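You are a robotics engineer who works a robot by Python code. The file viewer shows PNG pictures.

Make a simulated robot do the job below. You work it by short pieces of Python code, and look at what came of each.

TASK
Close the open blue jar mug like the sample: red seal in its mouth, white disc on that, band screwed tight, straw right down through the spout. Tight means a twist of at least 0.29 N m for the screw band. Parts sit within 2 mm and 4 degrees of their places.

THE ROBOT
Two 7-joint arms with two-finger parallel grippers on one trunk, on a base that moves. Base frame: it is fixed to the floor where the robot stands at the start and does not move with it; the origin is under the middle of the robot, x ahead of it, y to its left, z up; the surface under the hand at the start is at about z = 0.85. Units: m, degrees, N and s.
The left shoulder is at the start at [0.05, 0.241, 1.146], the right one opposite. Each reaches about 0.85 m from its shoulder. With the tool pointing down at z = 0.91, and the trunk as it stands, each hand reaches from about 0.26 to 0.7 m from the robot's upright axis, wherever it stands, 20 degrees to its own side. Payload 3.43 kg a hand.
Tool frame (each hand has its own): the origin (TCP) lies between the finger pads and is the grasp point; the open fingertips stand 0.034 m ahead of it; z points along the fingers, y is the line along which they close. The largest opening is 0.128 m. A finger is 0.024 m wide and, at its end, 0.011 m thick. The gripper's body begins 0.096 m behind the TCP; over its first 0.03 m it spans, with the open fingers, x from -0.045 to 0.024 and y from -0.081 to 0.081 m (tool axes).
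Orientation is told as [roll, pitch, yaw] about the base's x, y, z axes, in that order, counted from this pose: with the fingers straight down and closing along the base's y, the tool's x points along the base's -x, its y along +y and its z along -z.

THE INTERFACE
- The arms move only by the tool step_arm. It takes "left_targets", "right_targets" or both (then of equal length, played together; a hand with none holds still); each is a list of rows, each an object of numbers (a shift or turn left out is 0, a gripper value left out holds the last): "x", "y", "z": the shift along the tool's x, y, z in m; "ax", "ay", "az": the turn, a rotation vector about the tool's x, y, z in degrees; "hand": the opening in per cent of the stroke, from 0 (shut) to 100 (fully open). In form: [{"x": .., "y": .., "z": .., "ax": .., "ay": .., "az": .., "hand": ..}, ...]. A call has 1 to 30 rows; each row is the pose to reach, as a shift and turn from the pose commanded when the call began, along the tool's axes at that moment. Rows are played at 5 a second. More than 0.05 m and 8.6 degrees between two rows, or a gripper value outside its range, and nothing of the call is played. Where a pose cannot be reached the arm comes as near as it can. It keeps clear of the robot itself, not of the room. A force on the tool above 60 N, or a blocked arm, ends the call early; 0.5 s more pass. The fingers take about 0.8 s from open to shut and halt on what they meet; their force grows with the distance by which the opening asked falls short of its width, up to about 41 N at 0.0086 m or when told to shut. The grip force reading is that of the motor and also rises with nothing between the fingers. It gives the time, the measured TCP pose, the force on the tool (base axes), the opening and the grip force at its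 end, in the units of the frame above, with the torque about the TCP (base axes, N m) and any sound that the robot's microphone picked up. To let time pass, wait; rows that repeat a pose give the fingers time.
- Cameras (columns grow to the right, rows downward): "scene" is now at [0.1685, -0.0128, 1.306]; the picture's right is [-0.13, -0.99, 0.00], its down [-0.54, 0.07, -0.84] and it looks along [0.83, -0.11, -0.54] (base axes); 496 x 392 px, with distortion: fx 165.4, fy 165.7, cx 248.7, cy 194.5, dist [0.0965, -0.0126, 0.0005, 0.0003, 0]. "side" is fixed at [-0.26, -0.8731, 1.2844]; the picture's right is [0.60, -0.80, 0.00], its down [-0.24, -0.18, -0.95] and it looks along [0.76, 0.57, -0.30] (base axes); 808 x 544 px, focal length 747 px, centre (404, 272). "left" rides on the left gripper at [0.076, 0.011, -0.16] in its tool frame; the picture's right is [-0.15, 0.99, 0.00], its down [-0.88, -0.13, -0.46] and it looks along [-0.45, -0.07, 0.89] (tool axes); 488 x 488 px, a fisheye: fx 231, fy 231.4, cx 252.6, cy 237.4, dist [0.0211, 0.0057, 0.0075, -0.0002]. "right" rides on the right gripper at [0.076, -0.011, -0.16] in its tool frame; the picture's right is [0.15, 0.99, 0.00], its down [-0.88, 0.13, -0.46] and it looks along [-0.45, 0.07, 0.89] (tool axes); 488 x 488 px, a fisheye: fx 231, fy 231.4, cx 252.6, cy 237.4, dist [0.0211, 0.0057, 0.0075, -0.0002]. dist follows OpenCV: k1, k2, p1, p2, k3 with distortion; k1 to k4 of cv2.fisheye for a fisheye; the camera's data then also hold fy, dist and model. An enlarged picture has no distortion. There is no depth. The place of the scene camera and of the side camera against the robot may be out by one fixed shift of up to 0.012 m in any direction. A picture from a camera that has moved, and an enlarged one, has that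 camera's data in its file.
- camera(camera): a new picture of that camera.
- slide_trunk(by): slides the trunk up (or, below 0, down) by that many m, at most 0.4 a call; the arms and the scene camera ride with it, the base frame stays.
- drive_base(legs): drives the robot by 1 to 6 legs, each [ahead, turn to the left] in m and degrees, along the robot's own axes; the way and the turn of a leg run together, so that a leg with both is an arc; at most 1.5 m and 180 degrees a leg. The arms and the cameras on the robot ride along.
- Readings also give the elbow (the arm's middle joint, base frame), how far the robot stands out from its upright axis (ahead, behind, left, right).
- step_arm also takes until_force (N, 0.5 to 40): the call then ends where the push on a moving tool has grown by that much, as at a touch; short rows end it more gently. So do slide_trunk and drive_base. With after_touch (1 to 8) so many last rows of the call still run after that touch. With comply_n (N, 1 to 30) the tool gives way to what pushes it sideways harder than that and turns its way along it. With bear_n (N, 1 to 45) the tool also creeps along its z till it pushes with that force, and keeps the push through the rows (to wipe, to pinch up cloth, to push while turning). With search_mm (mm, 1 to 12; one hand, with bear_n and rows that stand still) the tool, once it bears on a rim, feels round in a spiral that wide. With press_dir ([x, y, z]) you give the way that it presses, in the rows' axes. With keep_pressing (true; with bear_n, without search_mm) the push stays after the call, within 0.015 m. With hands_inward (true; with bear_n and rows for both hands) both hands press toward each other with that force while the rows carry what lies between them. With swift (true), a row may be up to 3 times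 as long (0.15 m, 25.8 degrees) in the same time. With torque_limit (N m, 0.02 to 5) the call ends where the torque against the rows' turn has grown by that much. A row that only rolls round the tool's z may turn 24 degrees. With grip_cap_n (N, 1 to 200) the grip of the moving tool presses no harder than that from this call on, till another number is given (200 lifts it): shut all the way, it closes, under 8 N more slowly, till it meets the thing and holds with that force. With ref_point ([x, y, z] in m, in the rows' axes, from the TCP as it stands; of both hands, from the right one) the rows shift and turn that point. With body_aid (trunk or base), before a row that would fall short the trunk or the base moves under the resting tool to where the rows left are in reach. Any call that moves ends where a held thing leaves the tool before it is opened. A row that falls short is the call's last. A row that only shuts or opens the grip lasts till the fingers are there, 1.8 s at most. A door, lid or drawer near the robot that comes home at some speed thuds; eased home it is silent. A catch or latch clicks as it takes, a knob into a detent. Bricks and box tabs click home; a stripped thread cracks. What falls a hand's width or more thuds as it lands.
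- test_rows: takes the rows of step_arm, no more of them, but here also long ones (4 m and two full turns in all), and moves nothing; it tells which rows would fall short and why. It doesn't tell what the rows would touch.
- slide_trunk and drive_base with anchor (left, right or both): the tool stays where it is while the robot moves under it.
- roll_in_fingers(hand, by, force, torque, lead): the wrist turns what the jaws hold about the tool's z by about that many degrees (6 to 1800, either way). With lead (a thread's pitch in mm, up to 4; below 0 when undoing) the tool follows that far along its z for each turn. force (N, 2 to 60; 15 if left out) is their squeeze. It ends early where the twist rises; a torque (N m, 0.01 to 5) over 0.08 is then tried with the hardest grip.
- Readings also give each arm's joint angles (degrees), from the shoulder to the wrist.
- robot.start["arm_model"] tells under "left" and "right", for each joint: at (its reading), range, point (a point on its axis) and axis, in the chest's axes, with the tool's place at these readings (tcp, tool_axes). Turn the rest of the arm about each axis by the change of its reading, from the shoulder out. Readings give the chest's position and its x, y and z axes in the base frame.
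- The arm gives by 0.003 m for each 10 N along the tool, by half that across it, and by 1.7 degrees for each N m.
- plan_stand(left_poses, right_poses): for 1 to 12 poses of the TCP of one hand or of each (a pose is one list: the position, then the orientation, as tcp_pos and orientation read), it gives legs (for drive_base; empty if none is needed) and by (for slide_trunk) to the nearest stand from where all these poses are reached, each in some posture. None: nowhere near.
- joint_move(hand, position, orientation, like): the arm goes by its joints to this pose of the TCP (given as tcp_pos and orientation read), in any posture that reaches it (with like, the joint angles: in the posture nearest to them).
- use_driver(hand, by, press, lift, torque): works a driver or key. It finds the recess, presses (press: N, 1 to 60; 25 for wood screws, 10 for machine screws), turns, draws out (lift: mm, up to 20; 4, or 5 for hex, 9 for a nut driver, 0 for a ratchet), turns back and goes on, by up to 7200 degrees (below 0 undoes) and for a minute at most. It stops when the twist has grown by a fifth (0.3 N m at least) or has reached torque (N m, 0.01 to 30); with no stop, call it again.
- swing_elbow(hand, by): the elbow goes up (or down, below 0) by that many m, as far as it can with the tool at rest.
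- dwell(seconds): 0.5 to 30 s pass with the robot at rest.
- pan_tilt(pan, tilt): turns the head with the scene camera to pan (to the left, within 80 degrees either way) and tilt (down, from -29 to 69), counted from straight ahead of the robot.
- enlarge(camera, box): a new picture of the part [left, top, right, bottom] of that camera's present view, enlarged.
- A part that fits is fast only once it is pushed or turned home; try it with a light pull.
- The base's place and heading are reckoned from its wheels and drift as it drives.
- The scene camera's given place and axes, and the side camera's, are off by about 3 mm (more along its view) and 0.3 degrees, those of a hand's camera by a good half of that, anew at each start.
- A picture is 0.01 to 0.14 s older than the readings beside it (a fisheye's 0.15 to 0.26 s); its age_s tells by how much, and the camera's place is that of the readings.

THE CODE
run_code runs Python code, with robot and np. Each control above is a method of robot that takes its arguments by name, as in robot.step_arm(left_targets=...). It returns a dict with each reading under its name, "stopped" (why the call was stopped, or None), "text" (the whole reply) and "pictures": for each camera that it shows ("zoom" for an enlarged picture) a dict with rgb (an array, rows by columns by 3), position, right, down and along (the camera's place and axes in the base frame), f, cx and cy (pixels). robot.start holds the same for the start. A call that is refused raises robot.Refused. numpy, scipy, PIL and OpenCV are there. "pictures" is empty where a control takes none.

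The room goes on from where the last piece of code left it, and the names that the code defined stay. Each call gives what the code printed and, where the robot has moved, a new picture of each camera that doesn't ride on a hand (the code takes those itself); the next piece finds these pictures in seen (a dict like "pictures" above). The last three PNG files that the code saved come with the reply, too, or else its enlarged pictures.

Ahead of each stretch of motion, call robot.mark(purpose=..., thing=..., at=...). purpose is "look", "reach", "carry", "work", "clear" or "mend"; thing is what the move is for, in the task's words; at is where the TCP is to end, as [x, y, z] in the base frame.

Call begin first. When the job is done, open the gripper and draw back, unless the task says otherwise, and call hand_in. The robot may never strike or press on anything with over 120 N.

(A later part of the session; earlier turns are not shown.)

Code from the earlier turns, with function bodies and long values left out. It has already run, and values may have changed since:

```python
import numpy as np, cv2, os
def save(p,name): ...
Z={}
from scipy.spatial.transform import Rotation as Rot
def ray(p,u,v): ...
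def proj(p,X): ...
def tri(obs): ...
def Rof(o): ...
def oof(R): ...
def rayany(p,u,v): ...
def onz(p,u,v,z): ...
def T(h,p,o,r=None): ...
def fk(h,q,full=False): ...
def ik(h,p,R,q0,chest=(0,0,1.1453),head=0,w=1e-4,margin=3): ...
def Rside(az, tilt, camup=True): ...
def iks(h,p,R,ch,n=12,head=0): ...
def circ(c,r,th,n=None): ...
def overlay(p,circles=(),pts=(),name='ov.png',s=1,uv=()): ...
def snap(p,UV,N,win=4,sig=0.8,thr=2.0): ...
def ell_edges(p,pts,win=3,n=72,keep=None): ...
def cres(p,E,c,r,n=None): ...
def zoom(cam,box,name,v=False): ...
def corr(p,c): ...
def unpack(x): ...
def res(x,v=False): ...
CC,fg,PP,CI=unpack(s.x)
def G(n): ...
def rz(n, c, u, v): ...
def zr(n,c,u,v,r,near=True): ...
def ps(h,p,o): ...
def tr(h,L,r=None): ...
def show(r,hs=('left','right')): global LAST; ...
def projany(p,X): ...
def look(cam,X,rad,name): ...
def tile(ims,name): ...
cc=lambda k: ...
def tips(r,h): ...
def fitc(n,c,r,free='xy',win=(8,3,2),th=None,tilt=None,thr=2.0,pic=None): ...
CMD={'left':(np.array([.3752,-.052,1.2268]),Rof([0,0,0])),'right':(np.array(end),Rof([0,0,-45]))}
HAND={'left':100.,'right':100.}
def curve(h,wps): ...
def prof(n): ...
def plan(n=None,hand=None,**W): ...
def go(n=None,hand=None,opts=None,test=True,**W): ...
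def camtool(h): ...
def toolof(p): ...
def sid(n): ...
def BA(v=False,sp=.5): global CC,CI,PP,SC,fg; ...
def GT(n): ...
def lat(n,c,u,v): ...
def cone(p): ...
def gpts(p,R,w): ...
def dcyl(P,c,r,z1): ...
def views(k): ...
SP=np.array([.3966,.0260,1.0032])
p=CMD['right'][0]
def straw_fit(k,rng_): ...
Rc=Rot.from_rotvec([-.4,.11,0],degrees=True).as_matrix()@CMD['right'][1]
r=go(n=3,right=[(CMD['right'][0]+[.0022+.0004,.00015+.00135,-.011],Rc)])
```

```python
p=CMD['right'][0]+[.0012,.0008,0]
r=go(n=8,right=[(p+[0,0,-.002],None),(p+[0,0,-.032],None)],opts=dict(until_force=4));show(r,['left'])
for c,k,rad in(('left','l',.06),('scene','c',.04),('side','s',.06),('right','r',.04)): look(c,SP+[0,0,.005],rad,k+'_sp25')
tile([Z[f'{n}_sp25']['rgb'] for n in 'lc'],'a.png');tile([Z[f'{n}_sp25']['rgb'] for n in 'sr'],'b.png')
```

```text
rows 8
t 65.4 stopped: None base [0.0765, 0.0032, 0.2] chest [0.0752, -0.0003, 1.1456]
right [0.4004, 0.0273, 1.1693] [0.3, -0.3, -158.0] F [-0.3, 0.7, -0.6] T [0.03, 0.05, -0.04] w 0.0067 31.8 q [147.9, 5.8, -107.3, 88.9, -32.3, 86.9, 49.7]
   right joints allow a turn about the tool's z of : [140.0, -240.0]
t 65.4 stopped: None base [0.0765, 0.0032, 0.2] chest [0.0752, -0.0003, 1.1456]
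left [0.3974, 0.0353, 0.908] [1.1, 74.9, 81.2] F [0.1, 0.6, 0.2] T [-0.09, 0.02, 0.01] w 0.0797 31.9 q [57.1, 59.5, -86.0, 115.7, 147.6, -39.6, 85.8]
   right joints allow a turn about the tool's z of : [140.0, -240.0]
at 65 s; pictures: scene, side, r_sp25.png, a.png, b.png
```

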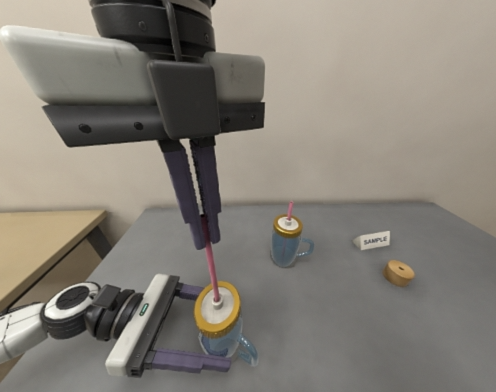

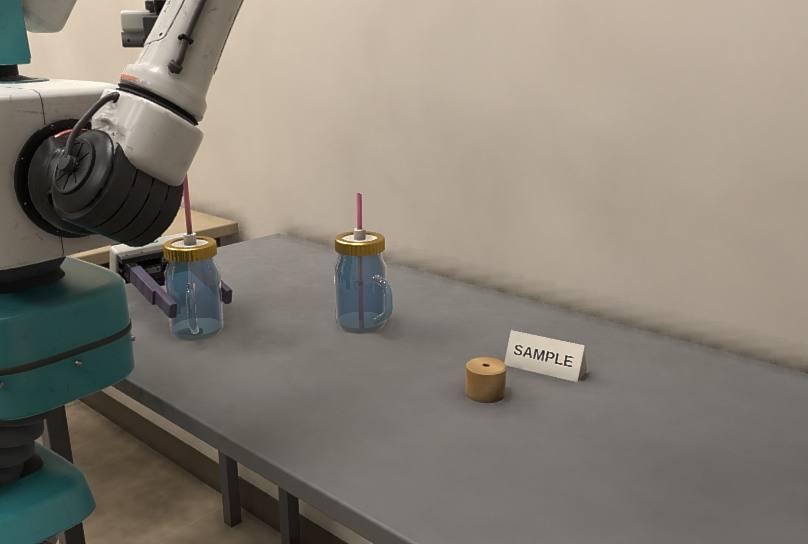

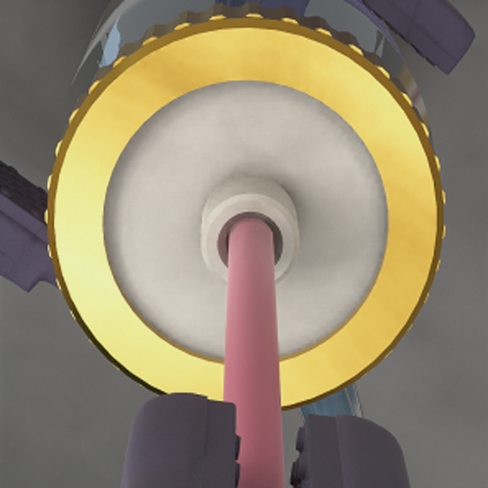

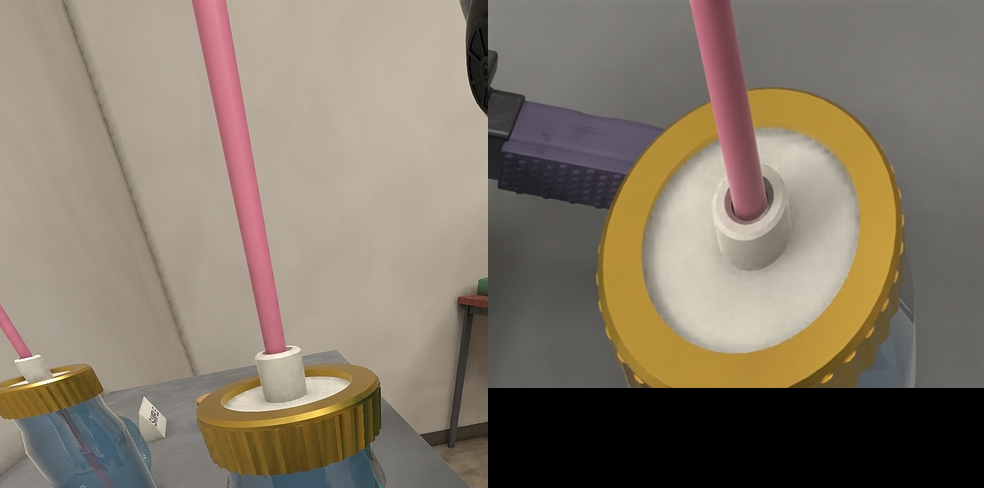

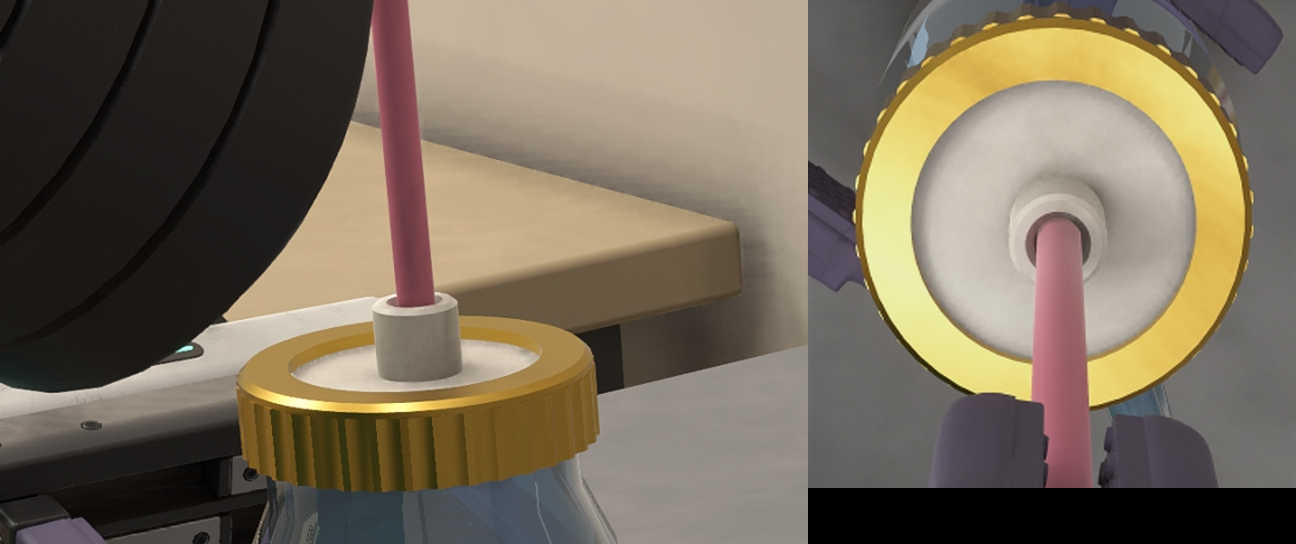

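```python
robot.mark(purpose='work',thing='straw',at=[0.399,0.027,1.0505])
r=go(n=9,right=[(CMD['right'][0]+[0,0,-.105],None)])
if not r['stopped'] and np.linalg.norm(r['right_ft_force'])<8:
    r=go(n=6,right=[(CMD['right'][0]+[0,0,-.017],None)],opts=dict(until_force=3))
look('side',[SP[0],SP[1],.955],.12,'s_all26');look('left',SP+[0,0,.0],.06,'l_sp26');look('right',SP,.04,'r_sp26');
```

```text
rows 9
t 67.5 stopped: None base [0.0765, 0.0032, 0.2] chest [0.0752, -0.0003, 1.1455]
right [0.4005, 0.0278, 1.0635] [0.4, -0.3, -158.0] F [0.6, -2.0, 0.4] T [-0.09, 0.0, 0.01] w 0.0067 32.1 q [142.6, 4.5, -113.0, 102.1, -38.4, 70.4, 54.5]
   right joints allow a turn about the tool's z of : [130.0, -250.0]
rows 6
t 69.2 stopped: stopped in row 6 (right hand): the force on the tool changed by as much as was asked; the commanded pose now lies on the row's line, as far along as the tool got base [0.0765, 0.0032, 0.2] chest [0.0752, -0.0003, 1.1455]
right [0.3996, 0.0269, 1.0507] [0.3, -0.1, -158.0] F [-1.0, -0.1, 0.7] T [-0.04, 0.01, 0.01] w 0.0067 32.6 q [141.7, 4.2, -113.8, 103.4, -39.5, 68.4, 55.2]
   right joints allow a turn about the tool's z of : [130.0, -250.0]
   stopped in row 6 (right hand) : the force on the tool changed by as much as was asked; the commanded pose now lies on the row's line, as far along as the tool got
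at 69 s; pictures: scene, side, s_all26.png, l_sp26.png, r_sp26.png
```

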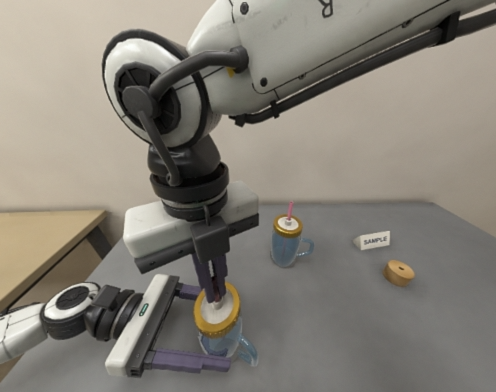

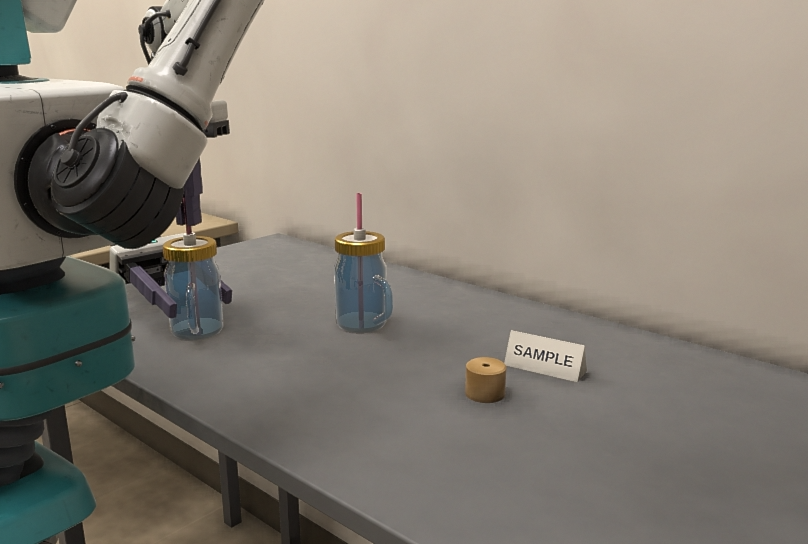

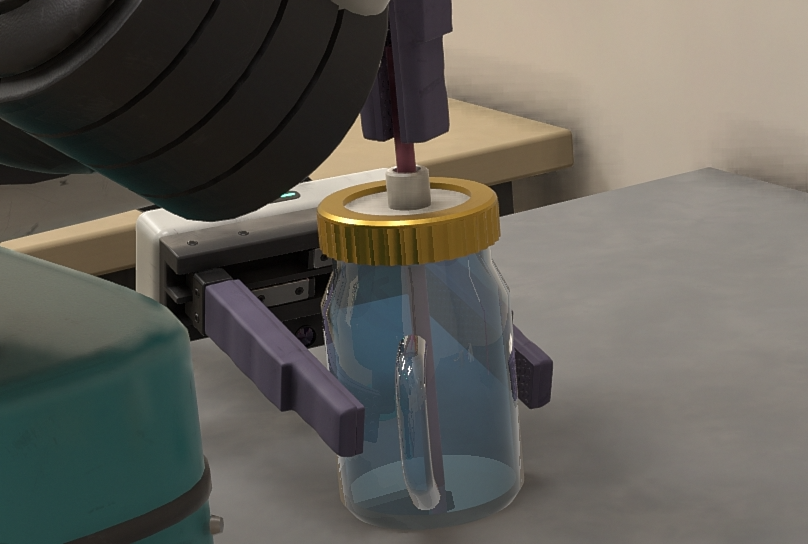

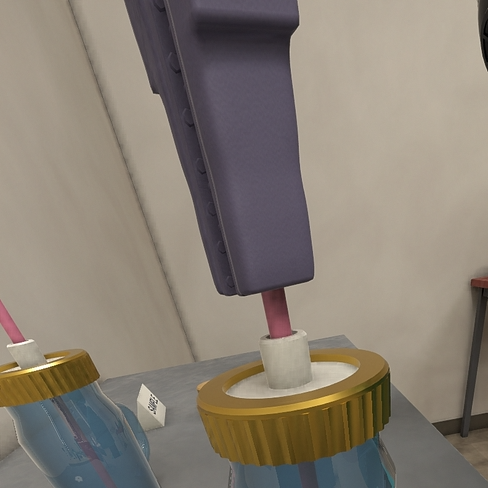

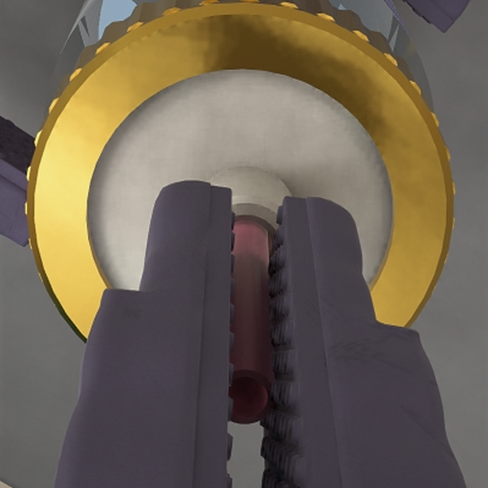

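```python
robot.mark(purpose='clear',thing='straw and blue jar mug',at=[0.42,-0.17,1.16])
r=robot.step_arm(right_targets=[dict(hand=40)],left_targets=[dict(hand=95)]);show(r);HAND.update(left=95,right=40)
p=CMD['right'][0];pl,Rl=CMD['left']
r=go(right=[(p+[0,0,.065],None),([.42,-.17,1.16],None)],left=[(pl-Rl[:,2]*.07,None),(pl-Rl[:,2]*.13+[0,0,.02],None)],hand={'left':100,'right':100})
look('side',[SP[0],SP[1],.955],.12,'s_all27');look('left',[SP[0],SP[1],.96],.12,'l_all27');look('scene',SP+[0,0,.01],.06,'c_sp27');
```

```text
t 70.1 stopped: None base [0.0765, 0.0032, 0.2] chest [0.0752, -0.0003, 1.1455]
left [0.3974, 0.0356, 0.9079] [0.9, 75.1, 81.0] F [0.3, 0.4, -0.3] T [-0.02, 0.02, -0.01] w 0.122 0.0 q [56.9, 59.5, -85.8, 115.6, 147.8, -39.8, 85.4]
right [0.3996, 0.0269, 1.0507] [0.3, -0.1, -158.0] F [-0.8, -0.7, 0.0] T [0.0, -0.01, 0.0] w 0.0509 0.0 q [141.7, 4.1, -113.8, 103.4, -39.5, 68.4, 55.2]
   left_mean force : [0.16, 0.17, -0.22]
   right_mean force : [-0.28, 0.29, 0.24]
   left joints allow a turn about the tool's z of : [280.0, -100.0]
   right joints allow a turn about the tool's z of : [130.0, -250.0]
rows 9
t 72.3 stopped: None base [0.0765, 0.0032, 0.2] chest [0.0752, -0.0004, 1.1455]
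right [0.4199, -0.1692, 1.1601] [0.1, -0.2, -158.0] F [0.3, 0.4, -0.1] T [-0.03, 0.0, -0.05] w 0.126 0.1 q [151.3, 38.1, -116.3, 107.4, -42.2, 93.3, 37.2]
left [0.42, 0.1593, 0.9615] [0.8, 75.0, 81.1] F [-0.6, -0.2, -0.5] T [-0.02, 0.02, 0.0] w 0.1278 0.1 q [58.7, 75.5, -77.3, 110.0, 156.7, -62.2, 82.1]
   left joints allow a turn about the tool's z of : [290.0, -90.0]
   right joints allow a turn about the tool's z of : [150.0, -220.0]
at 72 s; pictures: scene, side, s_all27.png, l_all27.png, c_sp27.png
```

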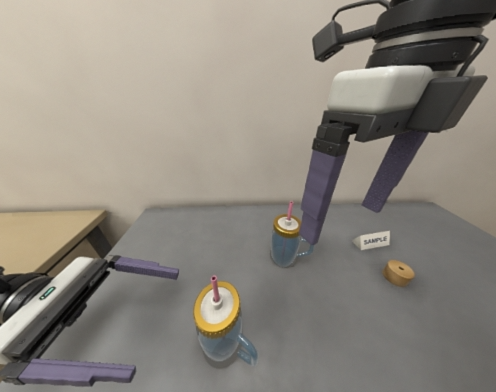

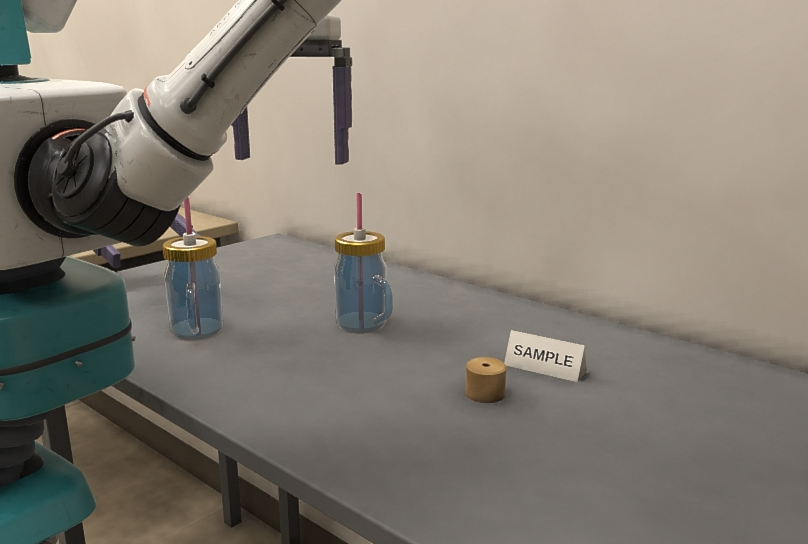

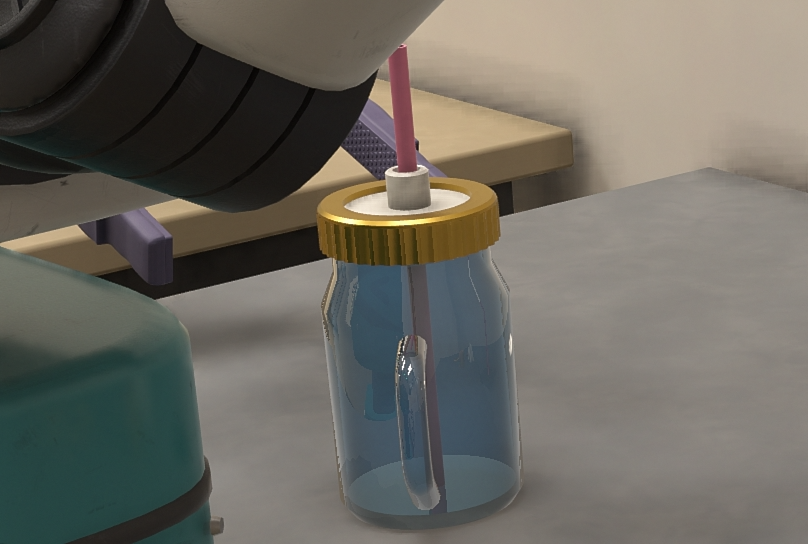

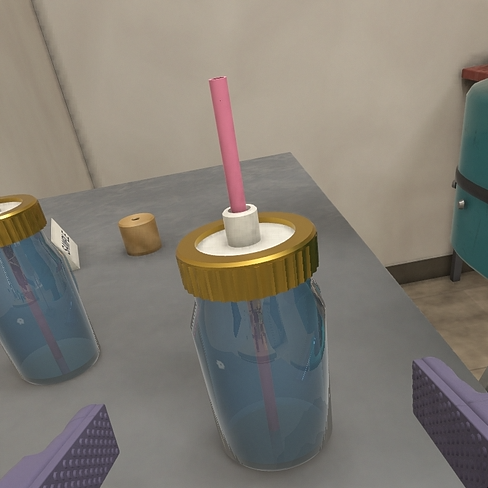

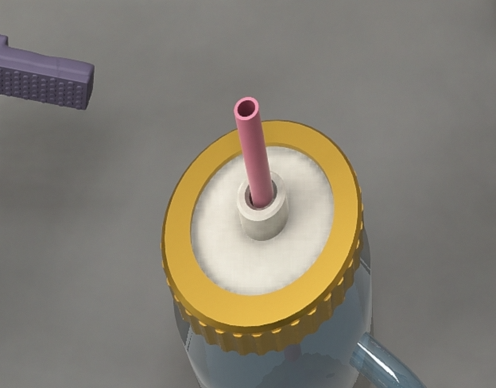

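```python
for c,k,rad in(('left','l',.045),('scene','c',.045),('side','s',.045),('right','r',.045)): look(c,SP+[0,0,.015],rad,k+'_sp28')
for c,k,rad in(('left','l',.05),('scene','c',.05),('side','s',.045),('right','r',.05)): look(c,[SP[0],SP[1],.865],rad,k+'_bt28')
print('top',rz('s_all27',SP,399,45),rz('l_all27',SP,218,78),'sample',PP['sstop'])
tile([Z[f'{n}_sp28']['rgb'] for n in 'lcr'],'a.png');tile([Z[f'{n}_bt28']['rgb'] for n in 'lcr'],'b.png');tile([Z['s_sp28']['rgb'],Z['s_bt28']['rgb']],'c.png')
```

```text
top (np.float64(0.0011), np.float64(1.0571)) (np.float64(0.0002), np.float64(1.0572)) sample [ 0.5694 -0.1546  1.057 ]
at 72 s; pictures: a.png, b.png, c.png
```

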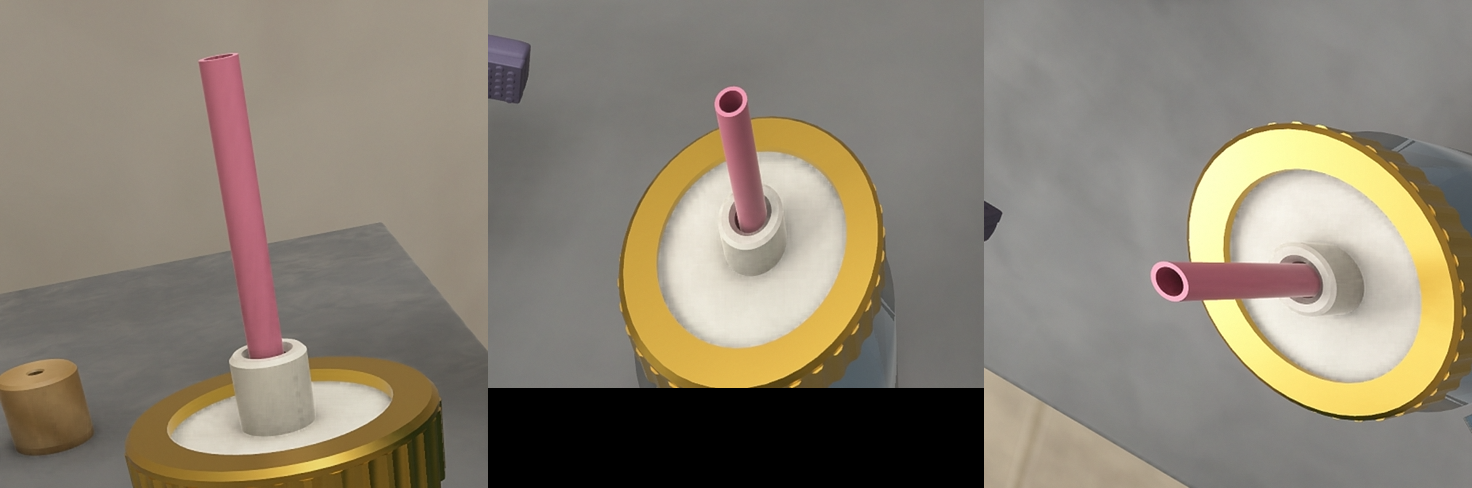

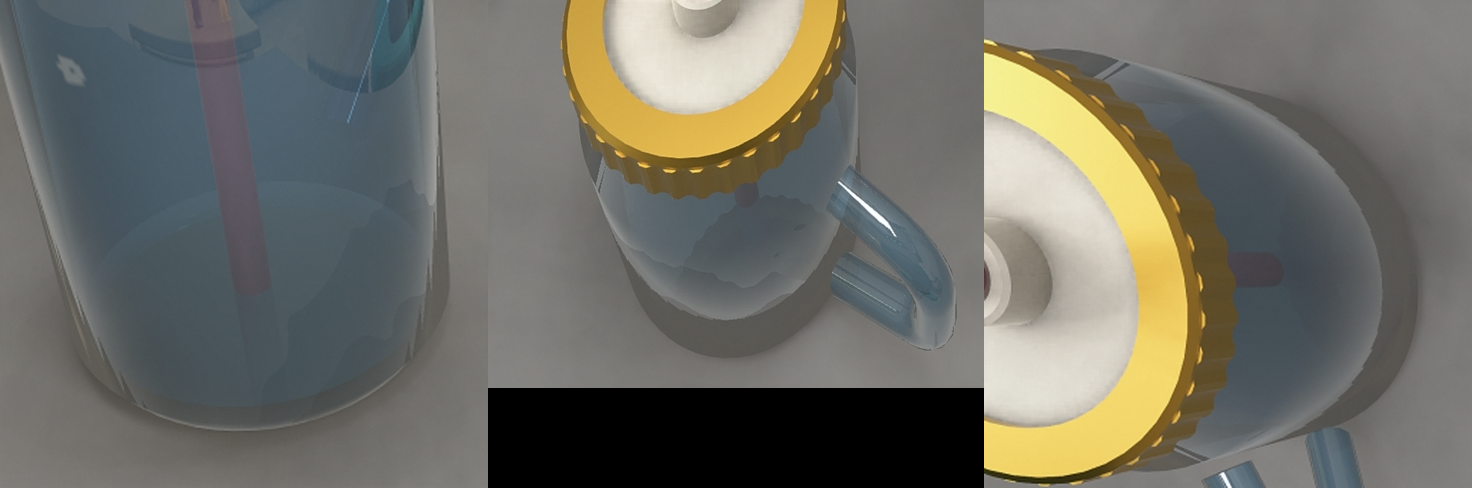

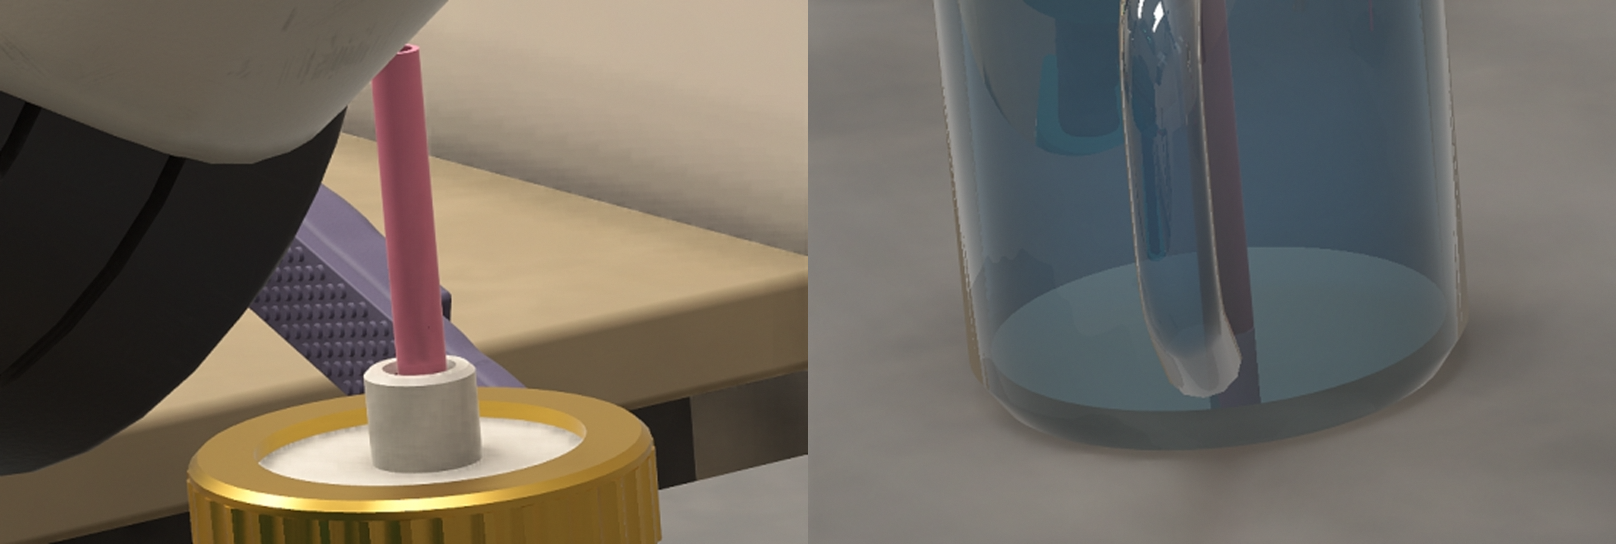

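```python
def mid(n,a,b): return round((lat(n,SP,*a)+lat(n,SP,*b))/2,2)
print('side: jar',mid('s_bt28',(966-808,320),(1466-808,290)),'straw foot',round(lat('s_bt28',SP,1253-808,325)-4,2),'straw top',round(lat('s_sp28',SP,419,52)-4,2),'spout',mid('s_sp28',(367,420),(479,412)),'band',mid('s_sp28',(189,490),(656,465)))
print('left: jar',mid('l_bt28',(56,290),(449,260)),'straw foot',mid('l_bt28',(236,288),(271,283)),'straw top',mid('l_sp28',(199,63),(238,57)),'spout',mid('l_sp28',(236,395),(311,383)),'band',mid('l_sp28',(126,455),(440,405)))
print('right: jar',mid('r_bt28',(1230-984,83),(1250-984,453)),'straw foot',mid('r_bt28',(1268-984,253),(1268-984,286)),'straw top',mid('r_sp28',(1168-984,262),(1172-984,301)),'spout',mid('r_sp28',(1305-984,241),(1315-984,316)))
bs=fitc('s_sp28',[.3956,.0262,.990],.0269,'xzab',th=np.r_[100:370:4],win=(5,3,2))
bc=fitc('c_sp28',[.3956,.0262,.990],.0269,'xyz',win=(5,3,2));print(onz(G('c_sp28'),731.5-488,102,bc[0][2]+.067))
look('side',[.48,-.434,.88],.04,'s_h28');overlay(G('s_h28'),pts=[PP['hole']],name='a.png');
```

```text
side: jar -1.13 straw foot 0.07 straw top -0.08 spout -0.5 band -1.11
left: jar 0.14 straw foot -0.21 straw top -0.26 spout 0.04 band 0.6
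right: jar -0.53 straw foot -0.51 straw top -0.28 spout -0.04
s_sp28 fit [395.21  26.2  990.04  26.9    0.01  -0.03] n 67 med 0.21
c_sp28 fit [395.54  27.03 990.15  26.9    0.     0.  ] n 69 med 0.19
[0.3963 0.0259 1.0572]
at 72 s; pictures: s_h28.png, a.png
```

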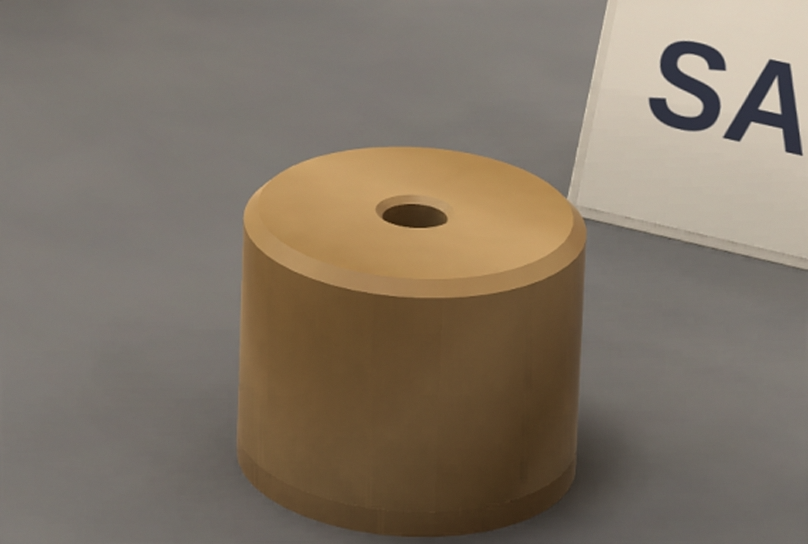

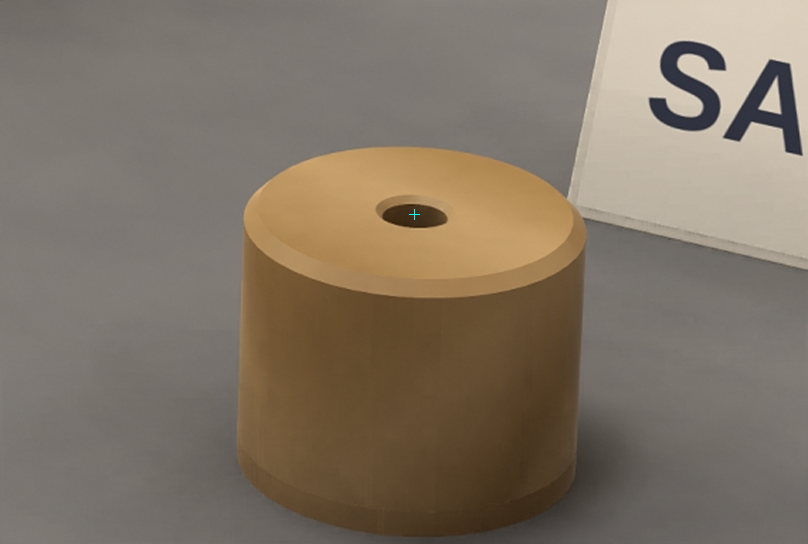

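Request:
hand_in()

```text
Handed in.
```

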